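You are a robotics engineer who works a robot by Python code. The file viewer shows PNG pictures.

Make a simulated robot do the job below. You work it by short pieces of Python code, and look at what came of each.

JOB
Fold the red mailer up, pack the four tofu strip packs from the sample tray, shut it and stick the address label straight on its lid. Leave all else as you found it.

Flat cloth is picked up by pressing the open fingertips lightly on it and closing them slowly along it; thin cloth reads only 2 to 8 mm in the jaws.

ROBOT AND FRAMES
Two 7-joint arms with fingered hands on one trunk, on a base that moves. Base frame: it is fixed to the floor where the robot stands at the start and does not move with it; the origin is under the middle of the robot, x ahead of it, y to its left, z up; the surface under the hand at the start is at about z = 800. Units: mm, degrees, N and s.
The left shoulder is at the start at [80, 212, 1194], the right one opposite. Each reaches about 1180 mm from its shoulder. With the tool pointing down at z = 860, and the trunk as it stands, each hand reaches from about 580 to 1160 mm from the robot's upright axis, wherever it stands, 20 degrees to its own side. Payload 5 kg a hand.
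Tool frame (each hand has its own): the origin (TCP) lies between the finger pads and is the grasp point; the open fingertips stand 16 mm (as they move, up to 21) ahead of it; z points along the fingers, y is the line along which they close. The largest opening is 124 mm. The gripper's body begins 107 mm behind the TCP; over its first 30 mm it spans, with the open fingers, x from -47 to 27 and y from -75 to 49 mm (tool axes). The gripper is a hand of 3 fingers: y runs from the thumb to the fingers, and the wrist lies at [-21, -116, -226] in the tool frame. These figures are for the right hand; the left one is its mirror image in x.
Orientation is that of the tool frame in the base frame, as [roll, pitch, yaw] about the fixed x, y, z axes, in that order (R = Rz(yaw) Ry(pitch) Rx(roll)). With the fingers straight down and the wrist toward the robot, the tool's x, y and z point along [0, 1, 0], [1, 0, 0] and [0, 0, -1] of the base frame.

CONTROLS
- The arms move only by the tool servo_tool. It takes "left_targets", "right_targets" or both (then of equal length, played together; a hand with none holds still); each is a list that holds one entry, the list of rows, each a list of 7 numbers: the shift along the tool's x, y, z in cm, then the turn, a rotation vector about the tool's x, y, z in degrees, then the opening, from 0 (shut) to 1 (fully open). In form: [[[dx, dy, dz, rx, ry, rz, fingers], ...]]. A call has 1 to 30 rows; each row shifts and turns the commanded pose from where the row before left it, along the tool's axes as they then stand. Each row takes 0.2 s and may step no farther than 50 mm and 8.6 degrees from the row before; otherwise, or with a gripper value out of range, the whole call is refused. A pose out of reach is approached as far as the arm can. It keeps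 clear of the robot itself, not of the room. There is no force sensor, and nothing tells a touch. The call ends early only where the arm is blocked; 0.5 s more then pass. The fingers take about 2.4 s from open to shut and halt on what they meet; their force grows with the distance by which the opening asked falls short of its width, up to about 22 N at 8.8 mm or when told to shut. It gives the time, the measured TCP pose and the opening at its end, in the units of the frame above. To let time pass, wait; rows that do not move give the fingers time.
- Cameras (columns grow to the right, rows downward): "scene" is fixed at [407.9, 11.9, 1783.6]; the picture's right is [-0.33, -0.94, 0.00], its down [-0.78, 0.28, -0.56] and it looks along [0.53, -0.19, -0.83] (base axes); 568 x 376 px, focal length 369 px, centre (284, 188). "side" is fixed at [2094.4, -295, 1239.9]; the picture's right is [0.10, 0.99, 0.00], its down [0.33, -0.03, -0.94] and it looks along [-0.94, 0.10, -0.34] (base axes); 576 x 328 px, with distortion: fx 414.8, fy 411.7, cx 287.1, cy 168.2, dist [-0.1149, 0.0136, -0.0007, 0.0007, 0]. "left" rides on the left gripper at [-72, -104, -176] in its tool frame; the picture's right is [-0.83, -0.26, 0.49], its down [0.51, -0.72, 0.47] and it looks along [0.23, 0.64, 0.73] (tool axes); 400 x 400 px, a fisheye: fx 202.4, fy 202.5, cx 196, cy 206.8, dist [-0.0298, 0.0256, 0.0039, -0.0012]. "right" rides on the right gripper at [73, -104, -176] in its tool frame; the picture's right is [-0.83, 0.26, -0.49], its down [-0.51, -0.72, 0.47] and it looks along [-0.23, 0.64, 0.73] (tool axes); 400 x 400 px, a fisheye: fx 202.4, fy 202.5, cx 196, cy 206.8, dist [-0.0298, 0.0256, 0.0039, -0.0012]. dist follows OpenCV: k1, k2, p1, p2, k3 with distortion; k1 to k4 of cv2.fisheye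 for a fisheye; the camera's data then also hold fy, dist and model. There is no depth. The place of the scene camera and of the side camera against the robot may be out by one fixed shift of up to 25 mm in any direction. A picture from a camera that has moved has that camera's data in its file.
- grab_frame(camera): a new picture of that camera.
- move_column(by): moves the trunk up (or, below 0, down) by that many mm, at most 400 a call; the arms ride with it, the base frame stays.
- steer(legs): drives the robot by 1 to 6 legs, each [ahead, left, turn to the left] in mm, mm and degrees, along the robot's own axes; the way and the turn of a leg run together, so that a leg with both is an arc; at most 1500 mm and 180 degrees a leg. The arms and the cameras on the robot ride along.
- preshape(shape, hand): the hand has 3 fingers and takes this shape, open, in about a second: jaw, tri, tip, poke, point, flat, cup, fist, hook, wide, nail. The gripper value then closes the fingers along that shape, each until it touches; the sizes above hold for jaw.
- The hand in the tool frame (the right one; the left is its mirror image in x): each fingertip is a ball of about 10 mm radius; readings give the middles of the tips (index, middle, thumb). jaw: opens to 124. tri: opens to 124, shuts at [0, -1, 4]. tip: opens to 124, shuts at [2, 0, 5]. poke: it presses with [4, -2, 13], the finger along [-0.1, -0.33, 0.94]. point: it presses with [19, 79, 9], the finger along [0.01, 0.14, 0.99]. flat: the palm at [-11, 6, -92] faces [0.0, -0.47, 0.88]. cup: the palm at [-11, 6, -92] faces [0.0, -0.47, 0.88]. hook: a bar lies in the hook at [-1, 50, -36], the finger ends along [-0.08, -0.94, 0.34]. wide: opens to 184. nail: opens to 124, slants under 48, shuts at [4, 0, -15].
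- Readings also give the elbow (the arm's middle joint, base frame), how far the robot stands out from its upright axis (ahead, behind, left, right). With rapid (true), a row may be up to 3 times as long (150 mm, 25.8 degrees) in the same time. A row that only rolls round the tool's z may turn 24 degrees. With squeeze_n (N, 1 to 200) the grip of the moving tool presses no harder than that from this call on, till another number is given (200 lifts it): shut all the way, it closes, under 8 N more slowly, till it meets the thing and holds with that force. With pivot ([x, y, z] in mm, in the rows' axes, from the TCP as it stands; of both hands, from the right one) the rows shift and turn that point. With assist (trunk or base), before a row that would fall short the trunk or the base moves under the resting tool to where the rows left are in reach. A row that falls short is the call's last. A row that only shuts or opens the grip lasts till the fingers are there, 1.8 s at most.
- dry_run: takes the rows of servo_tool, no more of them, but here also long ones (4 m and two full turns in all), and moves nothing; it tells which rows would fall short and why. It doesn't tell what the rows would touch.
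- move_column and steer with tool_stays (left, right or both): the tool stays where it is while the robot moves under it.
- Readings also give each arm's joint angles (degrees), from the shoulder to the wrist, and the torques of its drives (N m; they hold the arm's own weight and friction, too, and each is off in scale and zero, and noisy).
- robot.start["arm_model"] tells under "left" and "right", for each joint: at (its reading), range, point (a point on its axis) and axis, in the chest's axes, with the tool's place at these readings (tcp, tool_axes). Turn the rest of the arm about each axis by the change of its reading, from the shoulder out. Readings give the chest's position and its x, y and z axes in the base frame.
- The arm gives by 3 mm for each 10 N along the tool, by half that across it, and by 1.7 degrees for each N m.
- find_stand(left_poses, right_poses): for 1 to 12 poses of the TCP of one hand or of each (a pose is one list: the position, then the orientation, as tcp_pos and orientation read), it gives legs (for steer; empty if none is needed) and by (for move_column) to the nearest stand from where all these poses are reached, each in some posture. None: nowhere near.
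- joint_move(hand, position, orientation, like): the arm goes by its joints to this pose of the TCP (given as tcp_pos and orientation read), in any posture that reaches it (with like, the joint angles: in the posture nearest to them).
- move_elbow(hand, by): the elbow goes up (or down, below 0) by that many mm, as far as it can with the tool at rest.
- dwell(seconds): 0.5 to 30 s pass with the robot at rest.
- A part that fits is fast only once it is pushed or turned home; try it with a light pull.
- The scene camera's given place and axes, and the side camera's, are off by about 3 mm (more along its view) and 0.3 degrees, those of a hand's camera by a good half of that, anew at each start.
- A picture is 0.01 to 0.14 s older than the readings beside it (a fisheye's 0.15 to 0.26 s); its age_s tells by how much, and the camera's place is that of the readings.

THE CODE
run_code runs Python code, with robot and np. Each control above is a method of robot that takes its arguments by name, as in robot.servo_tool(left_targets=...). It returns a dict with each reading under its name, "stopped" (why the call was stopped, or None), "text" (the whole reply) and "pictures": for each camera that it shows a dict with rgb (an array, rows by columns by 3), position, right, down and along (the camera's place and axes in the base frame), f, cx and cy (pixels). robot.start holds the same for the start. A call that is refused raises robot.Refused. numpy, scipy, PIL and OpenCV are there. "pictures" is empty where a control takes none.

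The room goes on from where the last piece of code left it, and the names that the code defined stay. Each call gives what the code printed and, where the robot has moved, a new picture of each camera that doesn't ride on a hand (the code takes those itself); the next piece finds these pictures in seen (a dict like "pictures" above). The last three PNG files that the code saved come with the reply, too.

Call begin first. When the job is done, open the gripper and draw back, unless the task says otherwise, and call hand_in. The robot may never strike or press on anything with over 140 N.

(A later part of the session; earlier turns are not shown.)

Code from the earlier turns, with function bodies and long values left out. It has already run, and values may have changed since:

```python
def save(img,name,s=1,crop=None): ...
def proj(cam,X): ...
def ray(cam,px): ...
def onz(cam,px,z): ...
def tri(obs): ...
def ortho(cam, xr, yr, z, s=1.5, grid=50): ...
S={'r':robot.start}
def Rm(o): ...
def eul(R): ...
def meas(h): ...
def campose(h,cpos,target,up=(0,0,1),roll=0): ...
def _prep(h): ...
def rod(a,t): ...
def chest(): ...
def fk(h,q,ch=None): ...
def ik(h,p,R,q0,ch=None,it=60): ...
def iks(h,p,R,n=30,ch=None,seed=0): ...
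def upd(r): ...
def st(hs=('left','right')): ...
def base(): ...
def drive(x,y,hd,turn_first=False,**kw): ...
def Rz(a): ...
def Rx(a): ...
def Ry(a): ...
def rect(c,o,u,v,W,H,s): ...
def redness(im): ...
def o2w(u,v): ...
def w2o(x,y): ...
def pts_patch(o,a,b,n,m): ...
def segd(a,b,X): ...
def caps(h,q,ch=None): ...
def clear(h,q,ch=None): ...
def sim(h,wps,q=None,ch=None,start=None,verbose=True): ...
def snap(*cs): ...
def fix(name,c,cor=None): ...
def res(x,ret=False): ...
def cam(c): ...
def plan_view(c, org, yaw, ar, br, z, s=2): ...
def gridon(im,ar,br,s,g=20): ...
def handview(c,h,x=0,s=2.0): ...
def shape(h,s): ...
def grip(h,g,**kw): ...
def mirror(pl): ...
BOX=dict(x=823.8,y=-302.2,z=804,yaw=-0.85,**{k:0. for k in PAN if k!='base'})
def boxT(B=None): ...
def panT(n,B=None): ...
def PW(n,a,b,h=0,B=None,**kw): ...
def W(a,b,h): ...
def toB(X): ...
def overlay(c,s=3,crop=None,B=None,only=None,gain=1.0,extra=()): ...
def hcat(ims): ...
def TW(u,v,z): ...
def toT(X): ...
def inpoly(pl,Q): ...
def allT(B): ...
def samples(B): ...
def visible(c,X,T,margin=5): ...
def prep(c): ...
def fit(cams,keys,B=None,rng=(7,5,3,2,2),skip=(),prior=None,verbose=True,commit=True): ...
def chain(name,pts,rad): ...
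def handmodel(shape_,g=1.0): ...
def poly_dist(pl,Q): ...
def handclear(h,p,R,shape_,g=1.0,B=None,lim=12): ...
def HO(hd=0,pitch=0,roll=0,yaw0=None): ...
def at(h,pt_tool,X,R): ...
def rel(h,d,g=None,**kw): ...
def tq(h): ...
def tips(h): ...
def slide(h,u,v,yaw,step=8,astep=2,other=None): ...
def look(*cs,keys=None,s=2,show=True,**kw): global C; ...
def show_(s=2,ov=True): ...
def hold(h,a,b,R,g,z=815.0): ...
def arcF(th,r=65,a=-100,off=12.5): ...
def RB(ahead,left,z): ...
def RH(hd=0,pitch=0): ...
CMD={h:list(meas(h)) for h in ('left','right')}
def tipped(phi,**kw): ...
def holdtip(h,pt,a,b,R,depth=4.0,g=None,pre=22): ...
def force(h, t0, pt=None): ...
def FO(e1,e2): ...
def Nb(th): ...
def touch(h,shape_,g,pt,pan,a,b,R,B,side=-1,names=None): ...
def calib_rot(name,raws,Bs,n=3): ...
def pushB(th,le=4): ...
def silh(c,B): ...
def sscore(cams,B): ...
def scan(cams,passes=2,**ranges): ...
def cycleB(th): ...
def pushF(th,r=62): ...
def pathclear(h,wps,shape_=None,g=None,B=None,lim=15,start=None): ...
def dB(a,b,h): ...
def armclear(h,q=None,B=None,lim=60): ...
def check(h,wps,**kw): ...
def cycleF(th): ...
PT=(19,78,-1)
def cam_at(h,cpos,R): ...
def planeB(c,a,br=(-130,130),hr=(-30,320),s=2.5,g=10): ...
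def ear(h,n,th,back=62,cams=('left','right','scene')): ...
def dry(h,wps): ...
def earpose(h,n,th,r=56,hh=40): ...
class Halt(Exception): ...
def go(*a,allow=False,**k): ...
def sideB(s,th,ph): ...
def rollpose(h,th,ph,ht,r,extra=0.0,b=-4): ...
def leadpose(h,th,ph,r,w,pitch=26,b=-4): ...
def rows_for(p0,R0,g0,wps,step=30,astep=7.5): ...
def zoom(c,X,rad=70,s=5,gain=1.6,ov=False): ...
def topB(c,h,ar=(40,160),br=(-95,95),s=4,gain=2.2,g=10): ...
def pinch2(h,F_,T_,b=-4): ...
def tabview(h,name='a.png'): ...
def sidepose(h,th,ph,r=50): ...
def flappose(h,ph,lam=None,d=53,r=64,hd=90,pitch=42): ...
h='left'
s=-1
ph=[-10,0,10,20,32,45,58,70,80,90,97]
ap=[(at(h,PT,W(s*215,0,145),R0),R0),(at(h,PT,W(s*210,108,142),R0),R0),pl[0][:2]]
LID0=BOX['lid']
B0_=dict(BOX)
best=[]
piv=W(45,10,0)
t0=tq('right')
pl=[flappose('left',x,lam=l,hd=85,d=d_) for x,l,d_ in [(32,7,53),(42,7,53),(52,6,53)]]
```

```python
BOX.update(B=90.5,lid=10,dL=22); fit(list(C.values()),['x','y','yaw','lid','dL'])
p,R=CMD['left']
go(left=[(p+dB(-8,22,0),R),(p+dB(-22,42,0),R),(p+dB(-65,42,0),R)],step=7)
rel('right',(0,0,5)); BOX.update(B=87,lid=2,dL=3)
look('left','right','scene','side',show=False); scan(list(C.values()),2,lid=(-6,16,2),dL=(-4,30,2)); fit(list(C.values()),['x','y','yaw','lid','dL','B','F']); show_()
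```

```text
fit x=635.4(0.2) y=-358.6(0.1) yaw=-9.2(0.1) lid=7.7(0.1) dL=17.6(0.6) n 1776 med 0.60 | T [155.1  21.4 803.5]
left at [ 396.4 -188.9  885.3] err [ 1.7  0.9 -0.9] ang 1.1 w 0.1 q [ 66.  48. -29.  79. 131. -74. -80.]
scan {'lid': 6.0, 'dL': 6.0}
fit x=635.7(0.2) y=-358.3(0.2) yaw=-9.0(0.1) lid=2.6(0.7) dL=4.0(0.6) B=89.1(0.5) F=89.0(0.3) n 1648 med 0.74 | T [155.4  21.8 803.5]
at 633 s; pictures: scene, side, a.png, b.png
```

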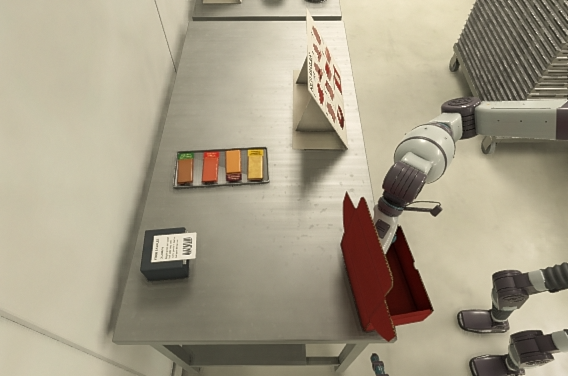

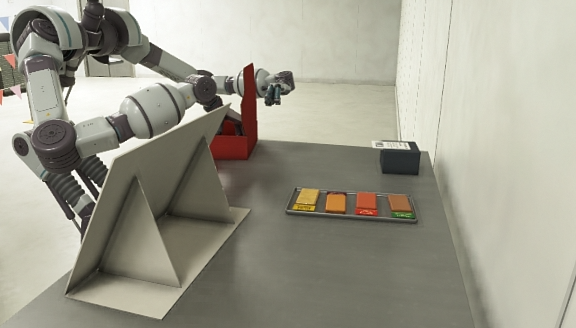

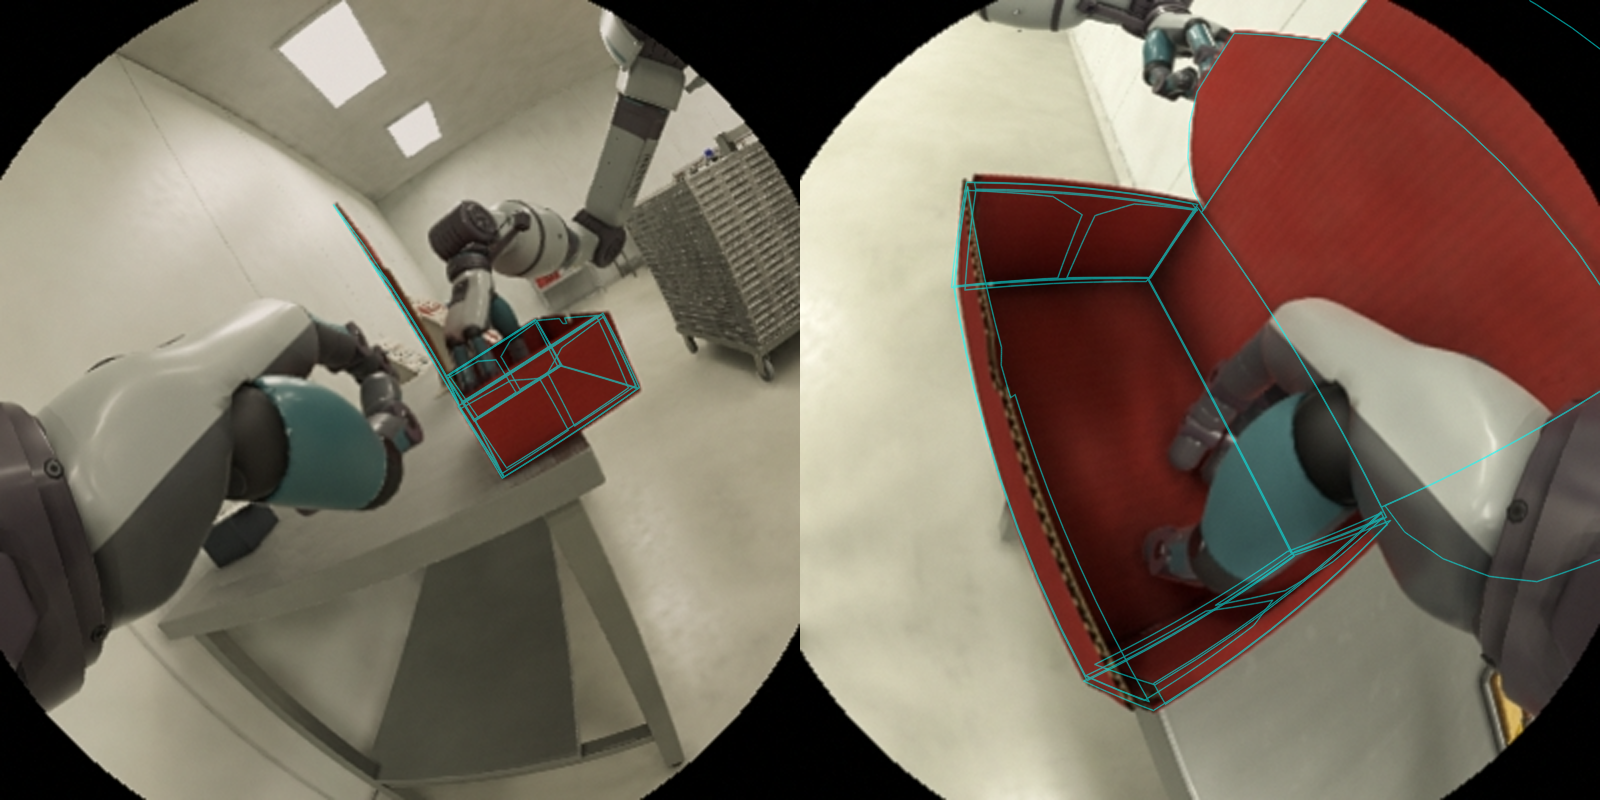

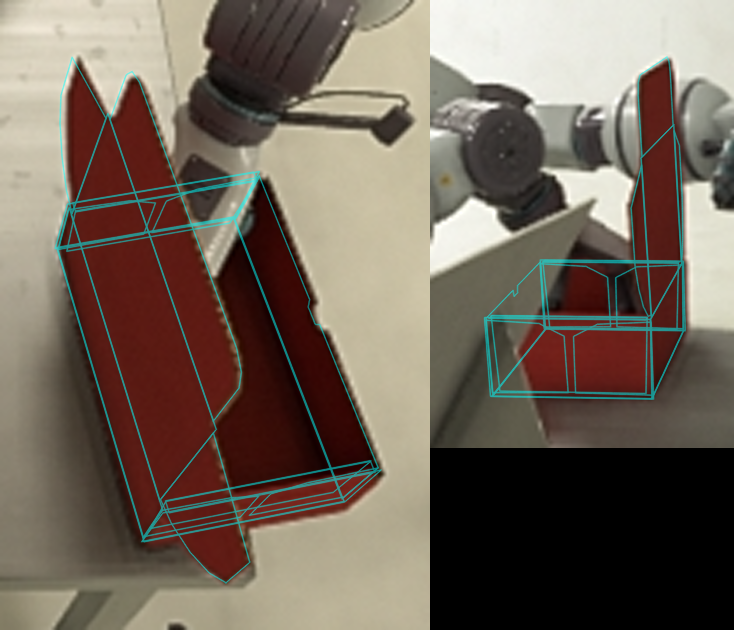

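```python
p,R=CMD['left']
w=[(p+dB(-25,-60,20),R),(W(-260,-40,150),HO(-90,20))]
check('left',w); go(left=w,step=20)
shape('left','jaw'); grip('left',48/124)
w=[(W(-130,-20,135),HO(-90,0)),(W(-116,-20,110),HO(-90,0)),(W(-116,-20,50),HO(-90,0))]
check('left',w); go(left=w[:2],step=20)
look('left','right','scene','side',keys=['x','y','yaw','lid','B','F'])
```

```text
left box: {} | arm: {} | room: {} ik 0.000 | every row is in reach
left at [ 372.9 -357.1  954.2] err [0.2 0.2 0.7] ang 0.2 w 0.1 q [ 62.  71. -31. 117. 119. -59. -52.]
left box: {} | arm: {} | room: {} ik 0.001 | every row is in reach
left at [ 517.4 -359.6  913.2] err [-0.6  0.4 -0.3] ang 0.2 w 47.3 q [ 83.  48. -50. 116.  86. -75. -23.]
fit x=637.1(0.2) y=-356.6(0.2) yaw=-9.8(0.1) lid=0.2(0.6) B=91.1(0.4) F=88.1(0.2) n 1431 med 0.67 | T [156.1  23.9 803.5]
at 642 s; pictures: scene, side, a.png, b.png
```

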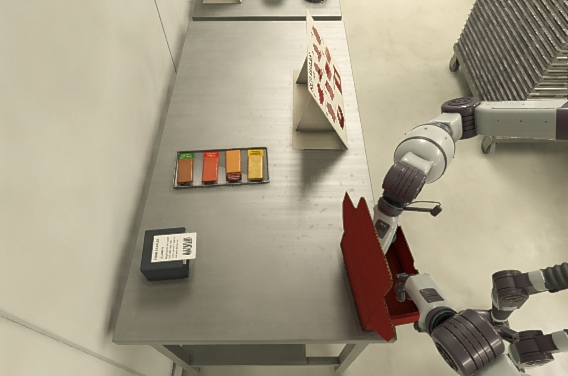

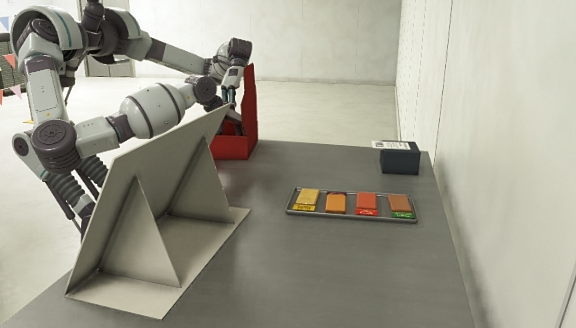

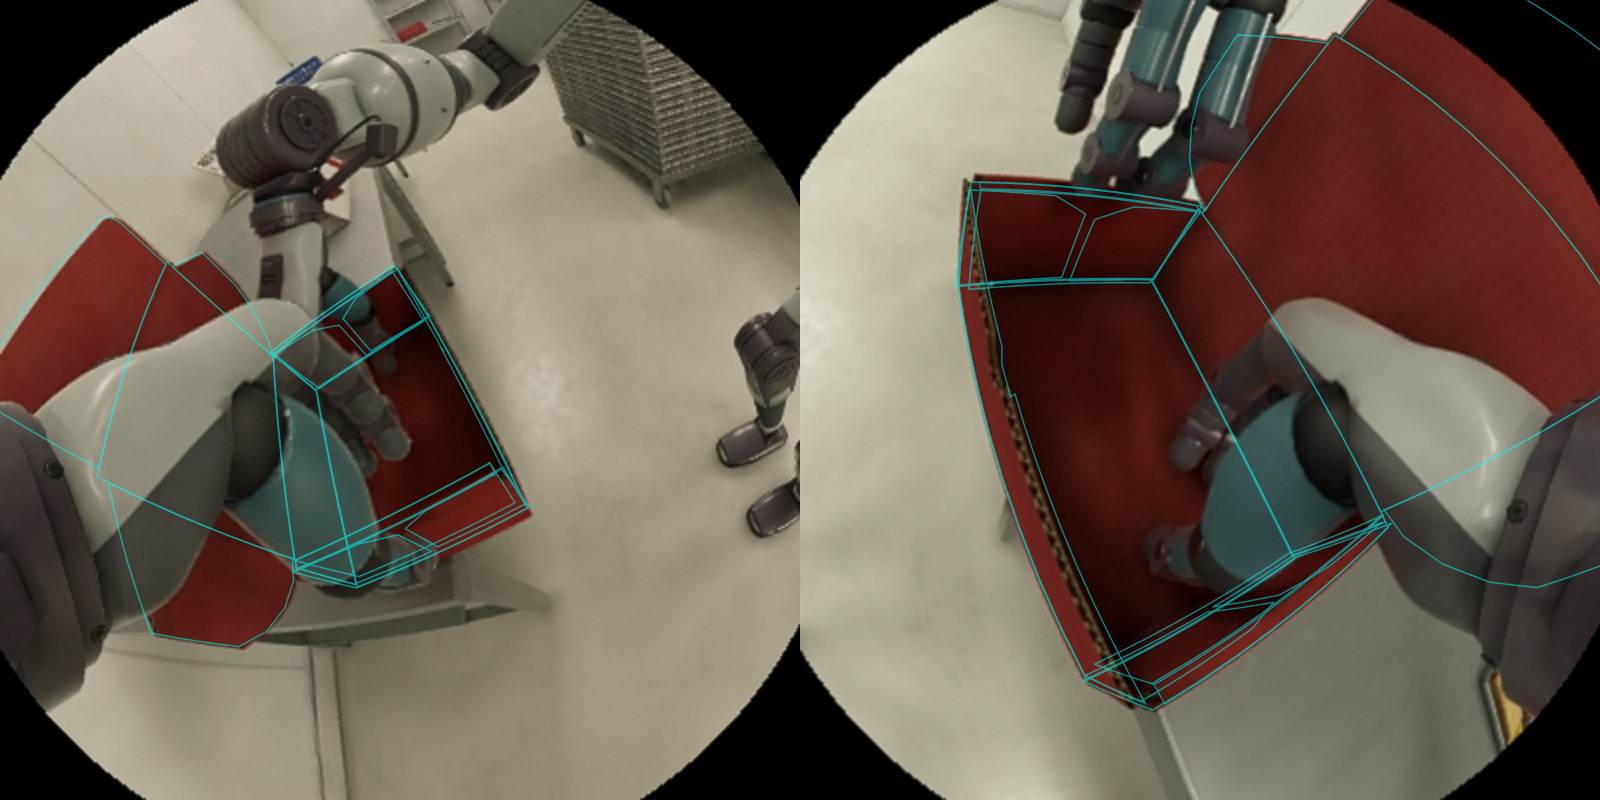

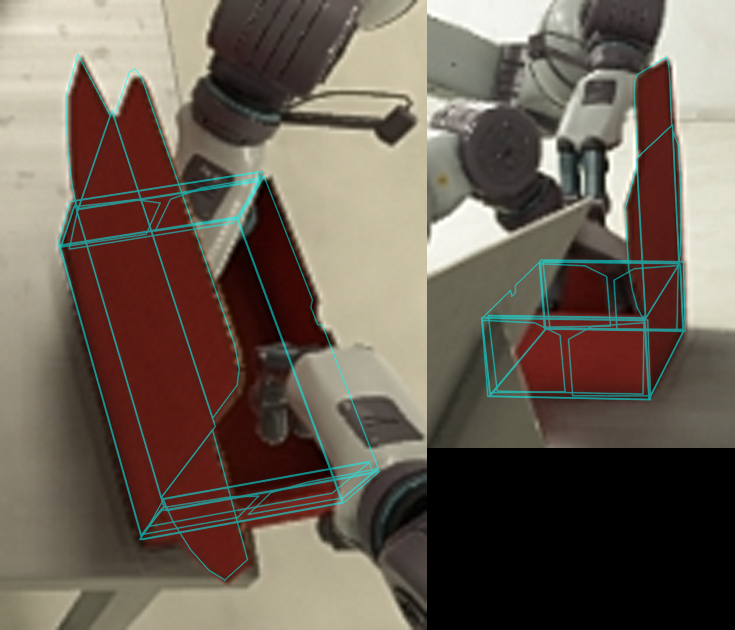

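```python
go(left=(W(-117,-20,50),HO(-90,0)),step=12); print(grip('left',0,squeeze_n=18))
p,R=meas('right'); go(right=[(p+np.array([0,0,25.]),R),(p+dB(-10,-25,125),R)],step=15)
print(S['r']['left_gripper_width'])
slide('left',185,118,-19.5,step=8,astep=1.5)
look('left','right','scene','side',show=False)
scan(list(C.values()),2,yaw=(BOX['yaw']-8,BOX['yaw']+8,1),x=(BOX['x']-15,BOX['x']+15,3),y=(BOX['y']-15,BOX['y']+15,3))
fit(list(C.values()),['x','y','yaw','lid','B','F']); show_()
```

```text
left at [ 519.8 -355.9  851.1] err [ 1.4  0.6 -2.4] ang 0.4 w 47.3 q [ 79.  48. -52. 113.  83. -71. -27.]
3.5
right at [ 679.8 -379.5  936.3] err [ 1.3  1.4 -8.3] ang 0.5 w 35.1 q [ 80.  40. -45. 119.  64. -80.   8.]
2.7
left at [ 579.9 -256.   851.4] err [ 1.1  1.4 -2.1] ang 0.4 w 1.5 q [ 86.  35. -53.  91.  90. -78. -47.]
scan {'yaw': -23.5, 'x': 692.793, 'y': -286.56320000000005}
fit x=693.2(0.2) y=-286.1(0.2) yaw=-24.2(0.1) lid=1.7(0.6) B=89.2(0.4) F=88.1(0.3) n 1741 med 0.70 | T [185.5 109.1 803.5]
at 652 s; pictures: scene, side, a.png, b.png
```

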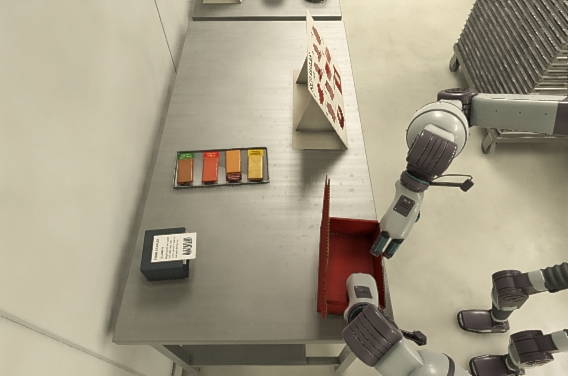

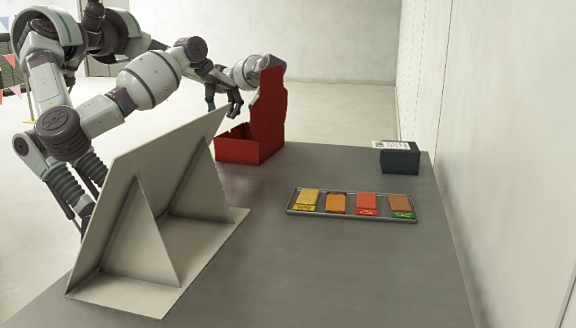

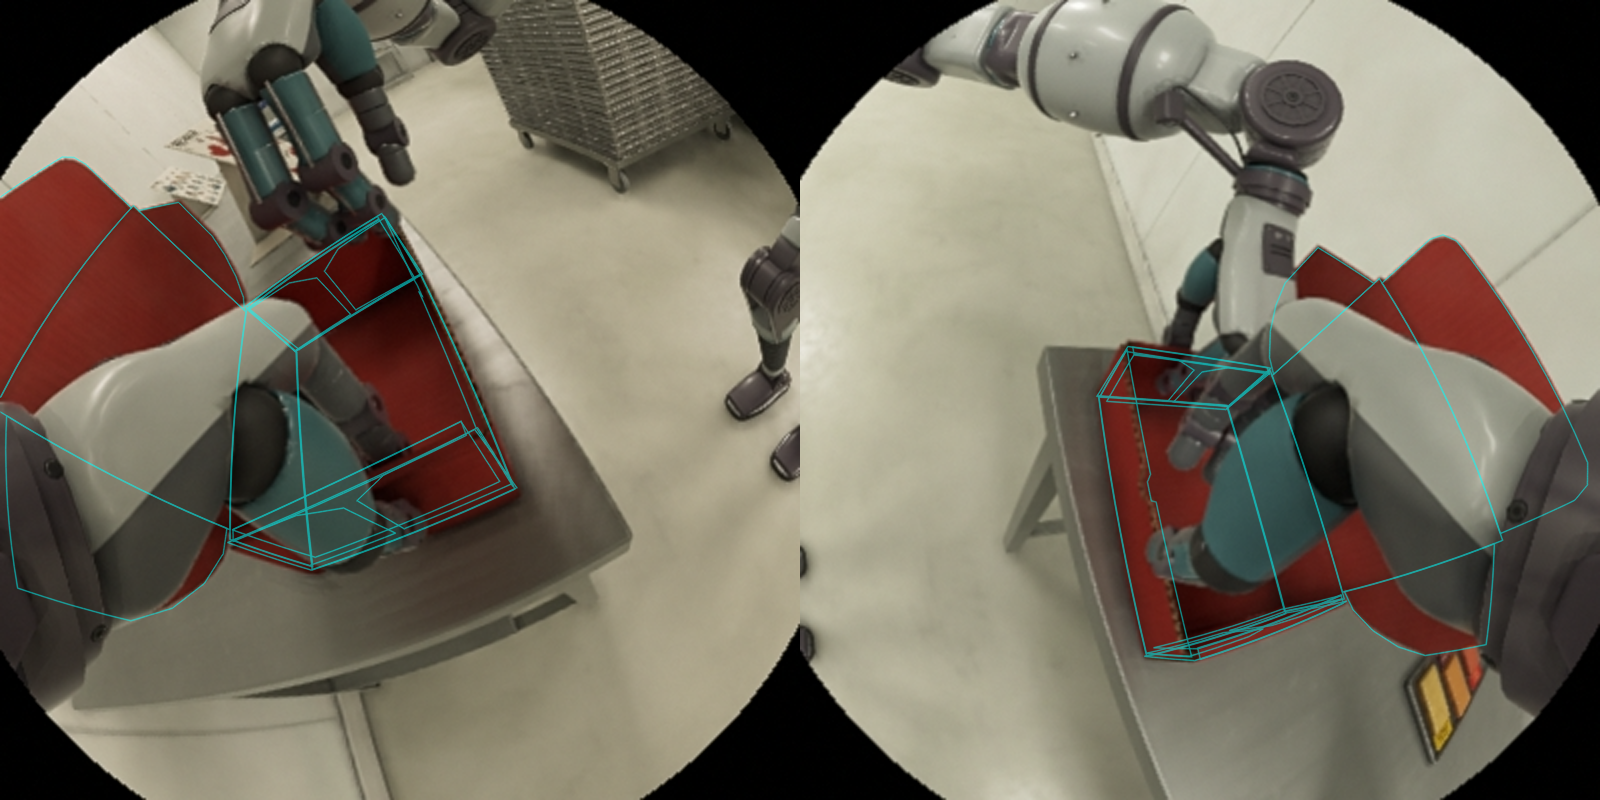

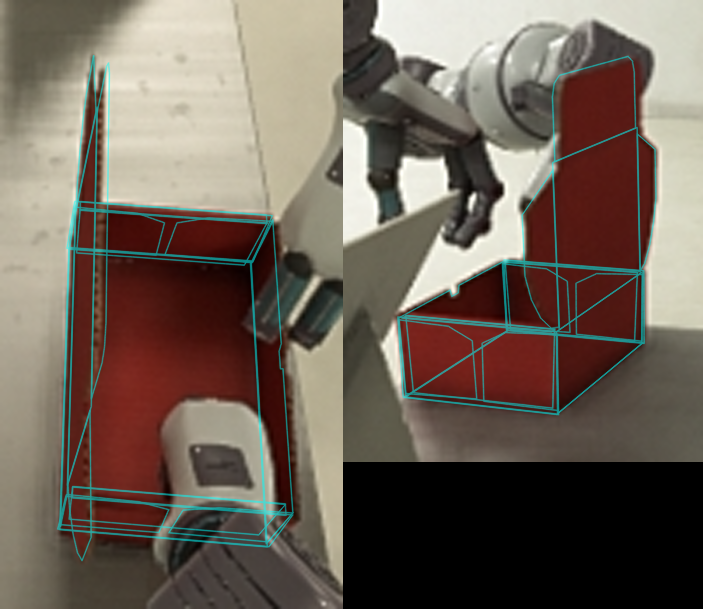

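```python
slide('left',187,118,-18.5,step=4,astep=1)
print(grip('left',45/124,squeeze_n=200))
p,R=CMD['left']; go(left=[(p+np.array([0,0,70.]),R),(p+dB(-50,-30,120),R)],step=15)
look('left','right','scene','side',show=False)
scan(list(C.values()),2,yaw=(BOX['yaw']-6,BOX['yaw']+6,1),x=(BOX['x']-12,BOX['x']+12,3),y=(BOX['y']-12,BOX['y']+12,3))
fit(list(C.values()),['x','y','yaw','lid','B','F','dL','dR','tuck']); show_()
```

```text
left at [ 581.8 -259.9  853.6] err [0.8 1.2 0.1] ang 0.2 w 1.2 q [ 86.  37. -54.  94.  87. -75. -40.]
44.2
left at [ 523.7 -273.6  971.9] err [-0.3  0.1 -1.6] ang 0.3 w 44.1 q [ 91.  43. -49. 101.  94. -82. -34.]
scan {'yaw': -18.5, 'x': 694.6782000000001, 'y': -281.23120000000006}
fit x=695.5(0.2) y=-280.8(0.2) yaw=-19.9(0.1) lid=7.2(0.5) B=86.6(0.4) F=88.6(0.3) dL=6.0(0.8) dR=-2.9(1.1) tuck=-10.6(0.8) n 1809 med 0.53 | T [185.8 114.9 803.5]
at 659 s; pictures: scene, side, a.png, b.png
```

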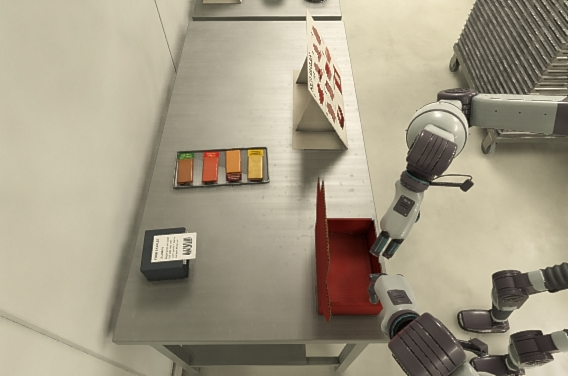

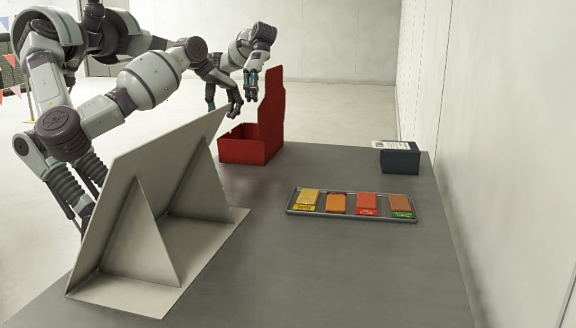

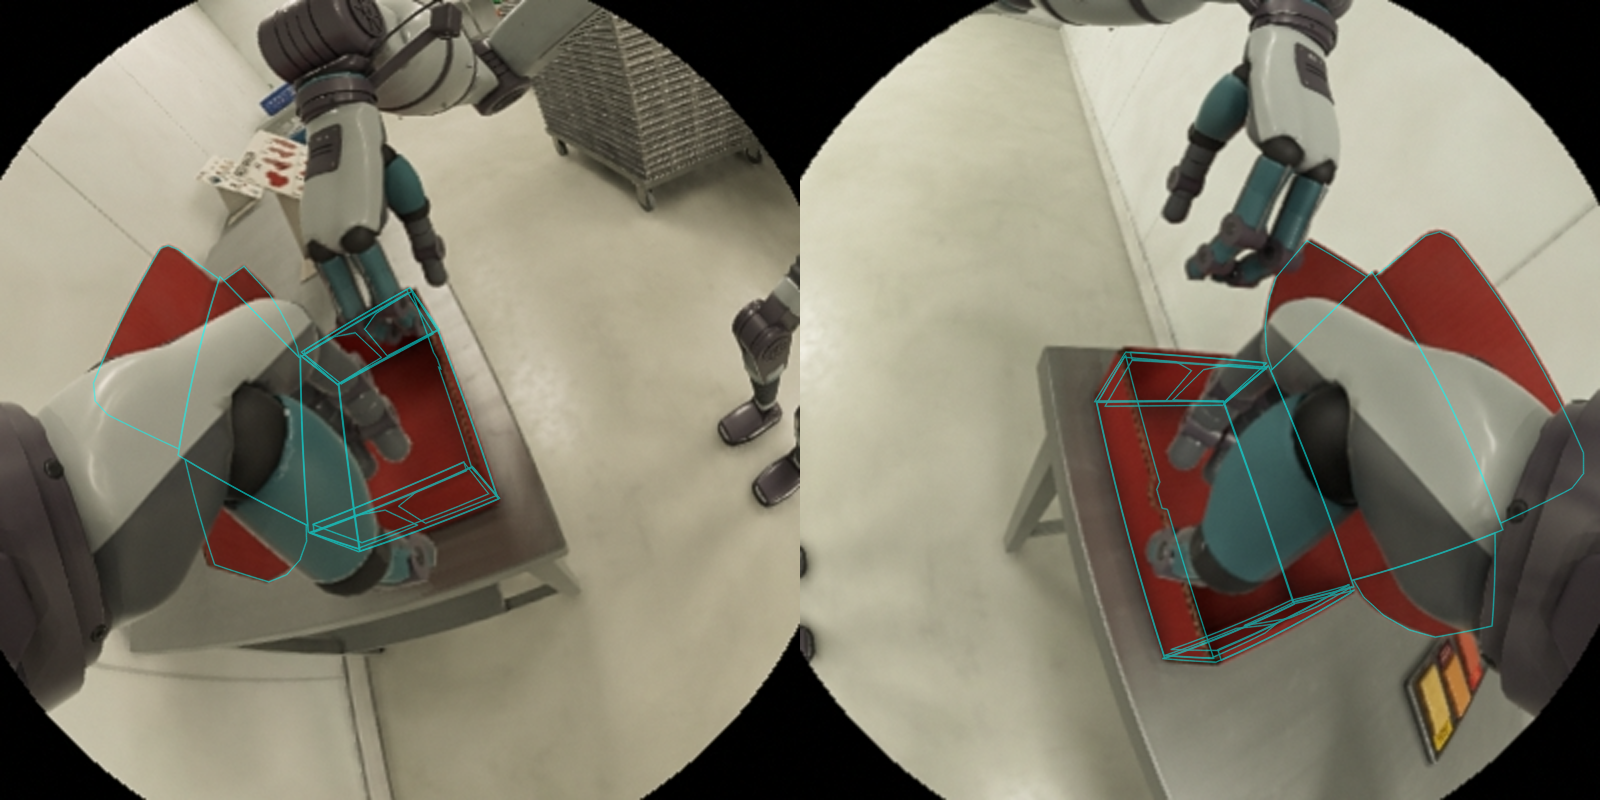

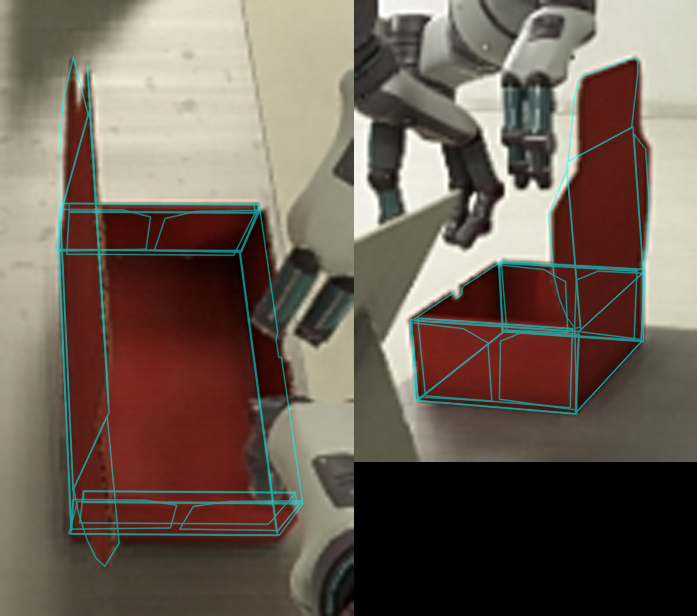

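```python
BOX.update(tuck=0,dR=0,lid=2,B=89); fit(list(C.values()),['x','y','yaw','lid','B','dL']); print(BOX)
def tuckpin(h,ph,lam=0,e=52,a=70,g=0.0,lead=0):
    s=1 if h=='right' else -1; B=dict(BOX,tuck=ph,lid=LID0+lam); th=BOX['B']-90+B['lid']+ph+lead
    z=np.array([-s,0,0.]); y=np.array([0,1.,0]); R=Rz(BOX['yaw'])@Rx(th)@np.stack([np.cross(y,z),y,z],1)
    return at(h,(0,-0.5,4),PW('tuck',s*a,304.5+e,-1.25,B=B),R),R,g,B
LID0=BOX['lid']
PH=[(0,0),(8,4),(16,5),(25,5),(40,4),(55,2),(70,0),(85,0),(100,0)]
pl=[tuckpin('left',*x) for x in PH]
ap=[(W(-230,-20,230),HO(-90,45)),(pl[0][0]+dB(-75,0,0),pl[0][1]),pl[0][:2]]
check('left',ap); print(dry('left',ap+[a[:2] for a in pl])); e,wv,qs=sim('left',ap+[a[:2] for a in pl]); print(np.round(qs))
for a in pl: print(np.round(toB(a[0])),handclear('left',a[0],a[1],'jaw',0.02,a[3]))
Rh=HO(55,0.5); wr=[(W(-20,-15,125),Rh,0.35),(W(-20,-15,21),Rh)]
check('right',wr)
```

```text
fit x=695.6(0.2) y=-280.8(0.2) yaw=-19.7(0.1) lid=5.1(0.5) B=86.5(0.3) dL=8.7(0.7) n 1783 med 0.56 | T [185.9 114.9 803.5]
{'x': 695.5709244424194, 'y': -280.81522998753144, 'z': 803.5, 'yaw': -19.71223820041392, 'F': 88.60922418788833, 'B': 86.5254232252109, 'lid': 5.07274222590623, 'tuck': 0, 'eFR': 90, 'eBR': 90, 'dR': 0, 'sR': 89.5, 'pR': 90, 'iR': 91, 'eFL': 90, 'eBL': 90, 'dL': 8.690285772382428, 'sL': 90, 'pL': 90, 'iL': 90, 'rx': 0, 'ry': 0}
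left box: {} | arm: {} | room: {} ik 0.001 | every row is in reach
every row is in reach
sim left err 0.001 margin 27 {'card': (492, 'fing'), 'wall': (462, 'fing'), 'disp': (402, 'wrist'), 'table': (63, 'fore2')} q_end [ 68.   8.  -6.  67. 137. -87. -89.]
[[ 76.  43. -27.  85. 130. -78. -65.]
 [ 81.  50. -50.  96. 134. -20.  23.]
 [ 87.  47. -60.  98. 129. -11.  29.]
 [ 87.  47. -60.  98. 129. -11.  29.]
 [ 74.  42. -44.  99. 128. -16.  12.]
 [ 67.  36. -34.  98. 128. -21.  -1.]
 [ 62.  30. -26.  97. 129. -28. -13.]
 [ 59.  22. -17.  93. 131. -40. -32.]
 [ 59.  16. -12.  87. 133. -51. -47.]
 [ 61.  12.  -9.  81. 135. -62. -61.]
 [ 64.   9.  -7.  75. 137. -75. -75.]
 [ 68.   8.  -6.  67. 137. -87. -89.]]
[-74.  77. 279.] {'tuck': (0.5, 'indexT')}
[-74.  56. 277.] {'tuck': (0.5, 'midT')}
[-74.  46. 274.] {'tuck': (0.5, 'midT')}
[-74.  38. 271.] {'tuck': (0.5, 'thumbT')}
[-74.  31. 263.] {'tuck': (0.5, 'indexT')}
[-74.  29. 255.] {'tuck': (0.5, 'thumbT')}
[-74.  29. 244.] {'tuck': (0.5, 'indexT')}
[-74.  26. 231.] {'tuck': (0.5, 'indexT')}
[-74.  26. 218.] {'tuck': (0.5, 'indexT')}
right box: {'base': (6.3, 'indexT', 1), 'TABLE': (8.5, 'indexT', 1)} | arm: {} | room: {} ik 0.000 | every row is in reach
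at 659 s; pictures: scene, side
```

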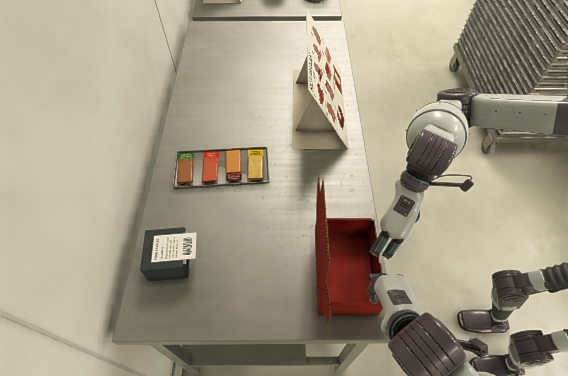

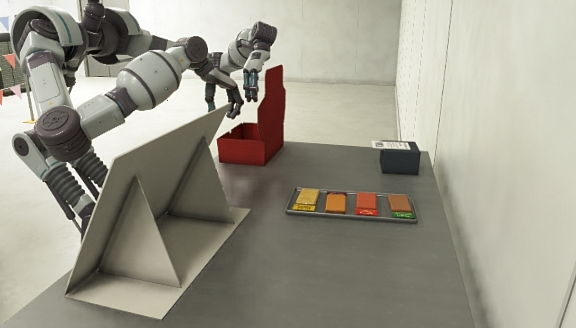

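```python
def tuckpin(h,ph,lam=0,e=50,a=68,g=0.0,lead=0,sk=25):
    s=1 if h=='right' else -1; B=dict(BOX,tuck=ph,lid=LID0+lam); th=BOX['B']-90+B['lid']+ph+lead
    z=np.array([-s*np.cos(np.radians(sk)),0,-np.sin(np.radians(sk))]); y=np.array([0,1.,0]); R=Rz(BOX['yaw'])@Rx(th)@np.stack([np.cross(y,z),y,z],1)
    return at(h,(0,-0.5,4),PW('tuck',s*a,304.5+e,-1.25,B=B),R),R,g,B
pl=[tuckpin('left',*x) for x in PH]
ap=[(W(-230,-20,240),HO(-90,45),0.35),(pl[0][0]-pl[0][1][:,2]*80,pl[0][1])]
check('left',ap+[pl[0][:2]]); print(dry('left',ap+[a[:2] for a in pl])); e,wv,qs=sim('left',ap+[a[:2] for a in pl]); print(np.round(qs[-1]))
go(left=ap,step=25)
go(right=wr[:1],step=20); hold('right',-20,-15,Rh,0.35,z=811.5)
look('left','right','scene','side',keys=['x','y','yaw','lid','B'])
```

```text
left box: {} | arm: {} | room: {} ik 0.000 | every row is in reach
every row is in reach
sim left err 0.001 margin 34 {'card': (491, 'fing'), 'wall': (462, 'fing'), 'disp': (428, 'hand'), 'table': (68, 'cam')} q_end [ 70.  36. -49.  85.  15.  53.  39.]
[ 70.  36. -49.  85.  15.  53.  39.]
left at [ 586.9 -160.2 1116.5] err [1.3 0.1 0.7] ang 0.2 w 42.9 q [ 96.  53. -58.  99.  93. -34.  57.]
right at [ 672.7 -286.6  929.7] err [1.  1.6 1.2] ang 0.4 w 40.5 q [ 85.  32. -47. 104.  64. -79.   0.]
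hold [-21.  -16.2  15.5] tips z [814.5 814.7 814.7] dtq [-8.5  0.3 -6.7 -4.5 -0.4 -1.1 -0.3]
fit x=690.1(0.2) y=-279.4(0.1) yaw=-19.9(0.1) lid=1.2(0.5) B=89.4(0.3) n 1876 med 0.53 | T [180.2 114.4 803.5]
at 668 s; pictures: scene, side, a.png, b.png
```

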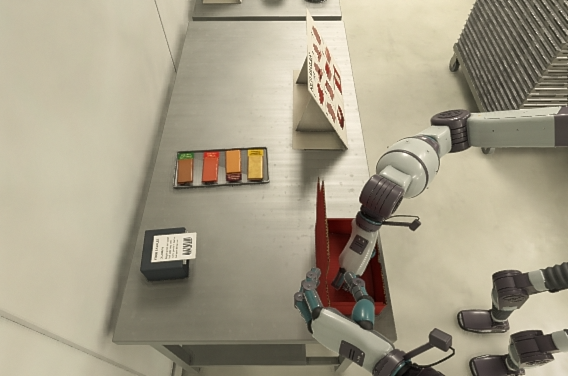

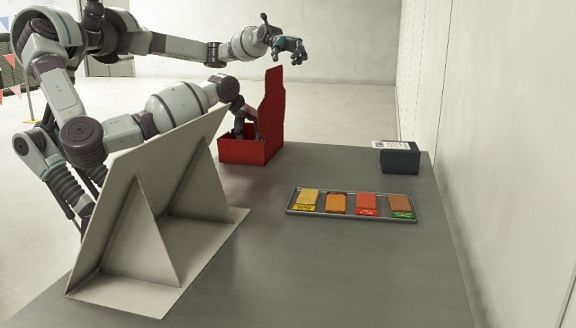

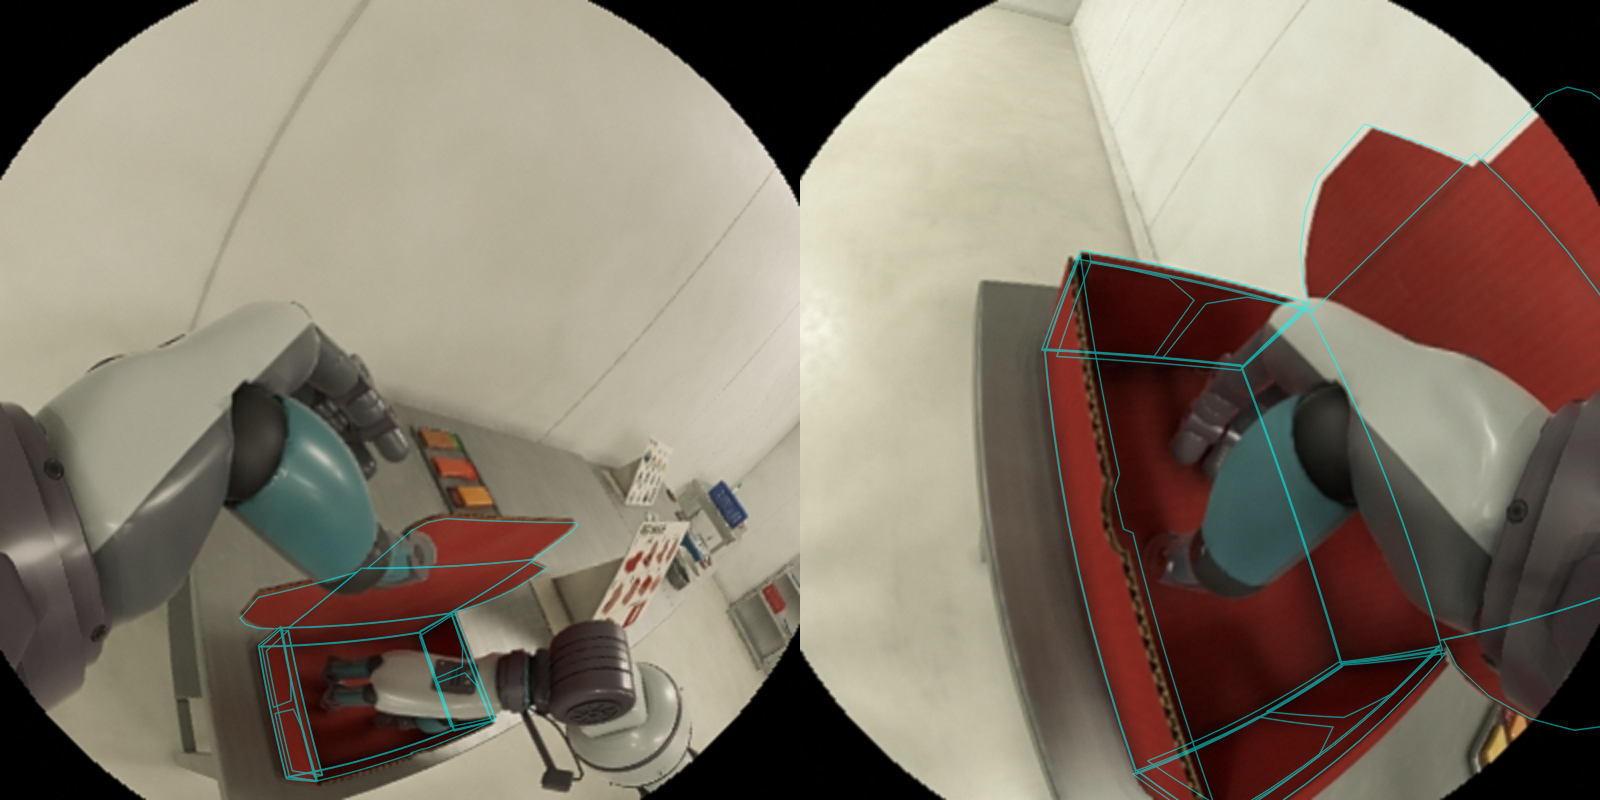

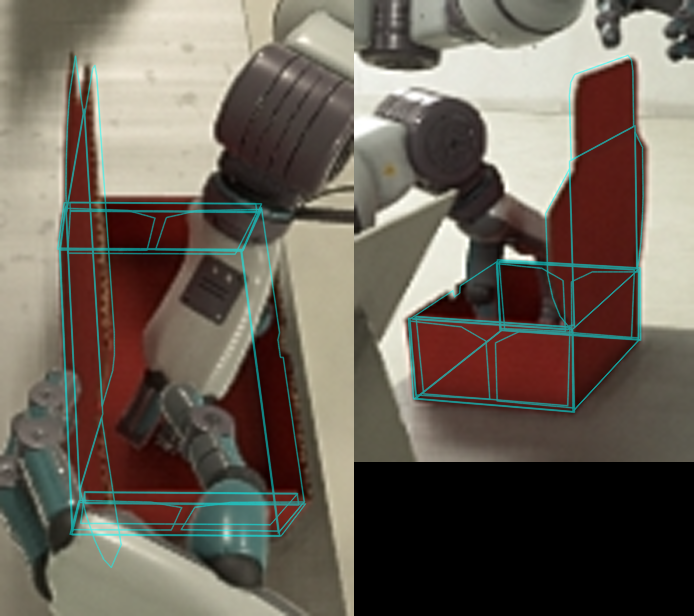

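```python
BR=dict(BOX,x=695.6,y=-280.8,yaw=-19.8)   # pose as the other cameras see it
LID0=BOX['lid']; pl=[tuckpin('left',*x) for x in PH]
e,wv,qs=sim('left',[a[:2] for a in pl]); print(np.round(qs))
go(left=pl[0][:2],step=12); print(grip('left',0))
look('left','right','scene','side',show=False); t0L=tq('left')
go(left=[a[:3] for a in pl[1:5]],step=4,astep=3,sync=False); BOX.update(pl[4][3])
look('left','right','scene','side',keys=['lid','tuck']); print(S['r']['left_gripper_width'])
```

```text
sim left err 0.000 margin 35 {'card': (496, 'fing'), 'wall': (463, 'fing'), 'disp': (429, 'hand'), 'table': (72, 'cam')} q_end [ 73.  39. -54.  86.  20.  54.  36.]
[[ 96.  48. -62. 100.  83. -32.  67.]
 [ 92.  50. -61. 105.  72. -22.  67.]
 [ 88.  51. -59. 108.  64. -16.  67.]
 [ 83.  51. -56. 109.  56.  -9.  65.]
 [ 77.  49. -53. 108.  47.   1.  59.]
 [ 75.  48. -53. 105.  41.  13.  53.]
 [ 73.  46. -54. 100.  34.  26.  48.]
 [ 73.  43. -54.  94.  27.  40.  42.]
 [ 73.  39. -54.  86.  20.  54.  36.]]
left at [ 651.3 -180.2 1081.8] err [ 2.3  2.5 -0.4] ang 0.2 w 42.9 q [ 96.  47. -62. 100.  83. -32.  66.]
0.1
left at [ 633.8 -226.9 1072. ] err [ 0.7 -0.5  4.3] ang 0.6 w 0.1 q [ 77.  49. -53. 108.  50.   1.  56.]
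fit lid=10.1(0.2) tuck=20.5(0.7) n 1617 med 0.51 | T [180.2 114.4 803.5]
0.1
at 677 s; pictures: scene, side, a.png, b.png
```

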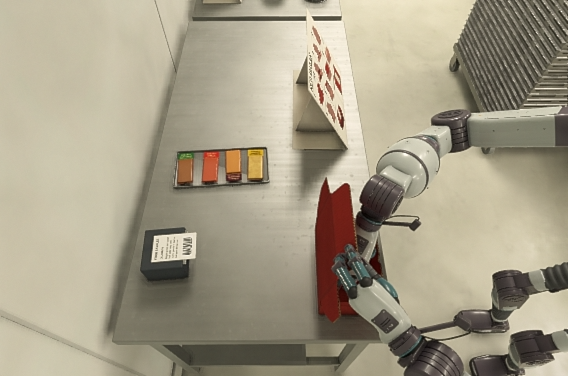

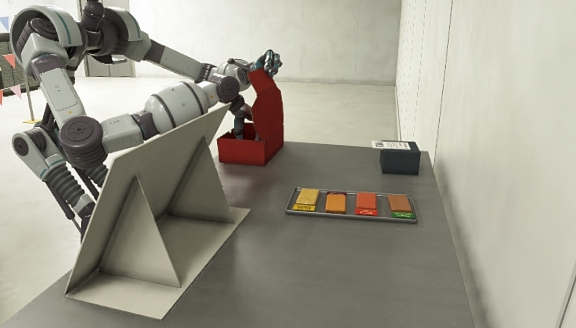

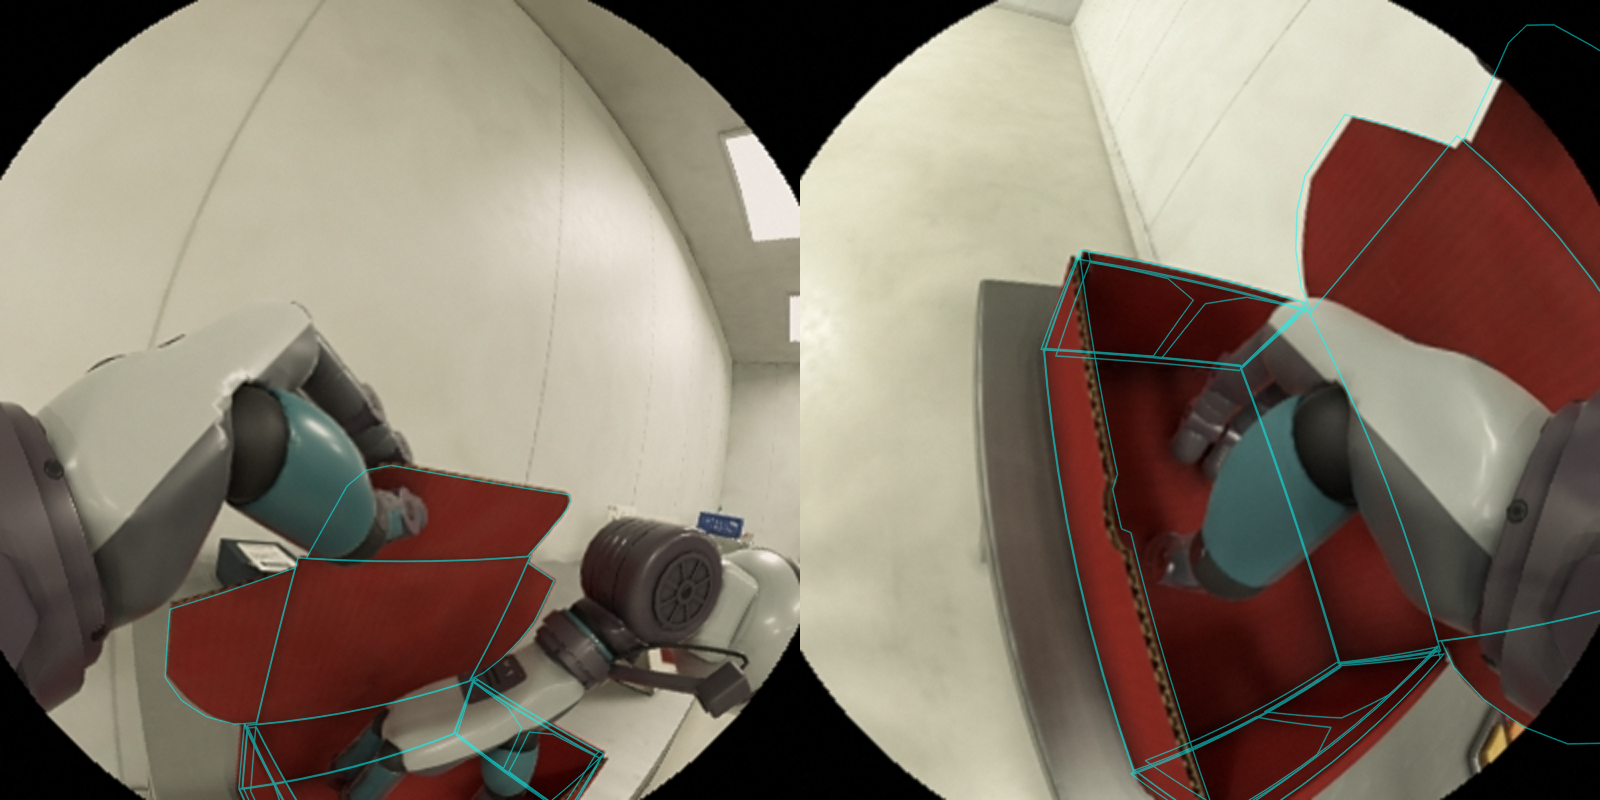

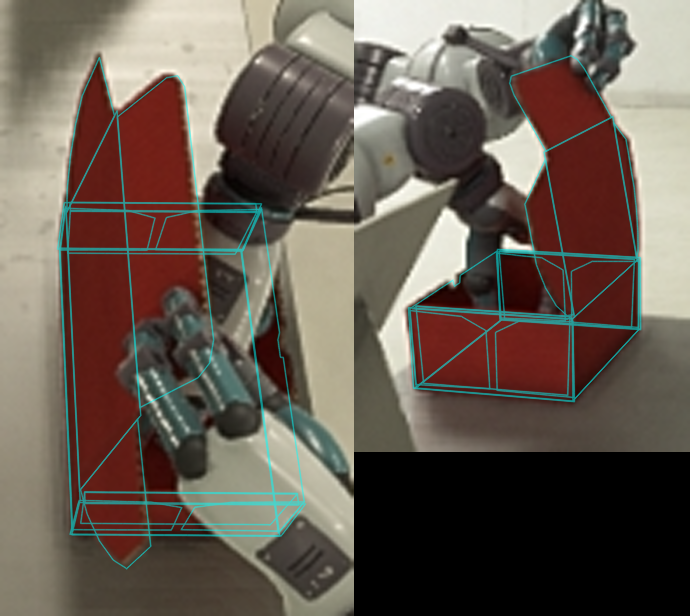

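```python
go(left=[a[:3] for a in pl[5:7]],step=4,astep=3,sync=False); BOX.update(pl[6][3])
look('left','right','scene','side',show=False); scan(list(C.values()),2,lid=(-6,20,2),tuck=(20,80,3)); fit(list(C.values()),['lid','tuck']); show_(); print(S['r']['left_gripper_width'])
Rr,t=panT('tuck'); print([np.round(Rr.T@(x-t),1) for x in tips('left')])
```

```text
left at [ 632.3 -227.3 1050.6] err [0.1 1.5 1.8] ang 0.4 w 0.1 q [ 74.  46. -54. 100.  35.  26.  48.]
scan {'lid': 0.0, 'tuck': 68.0}
fit lid=1.6(0.2) tuck=67.2(0.4) n 1596 med 0.50 | T [180.2 114.4 803.5]
0.1
[array([-62.5, 360.3,  -7.6]), array([-73.9, 339.4,  -8.6]), array([-68.1, 354.4,   8.9])]
at 680 s; pictures: scene, side, a.png, b.png
```

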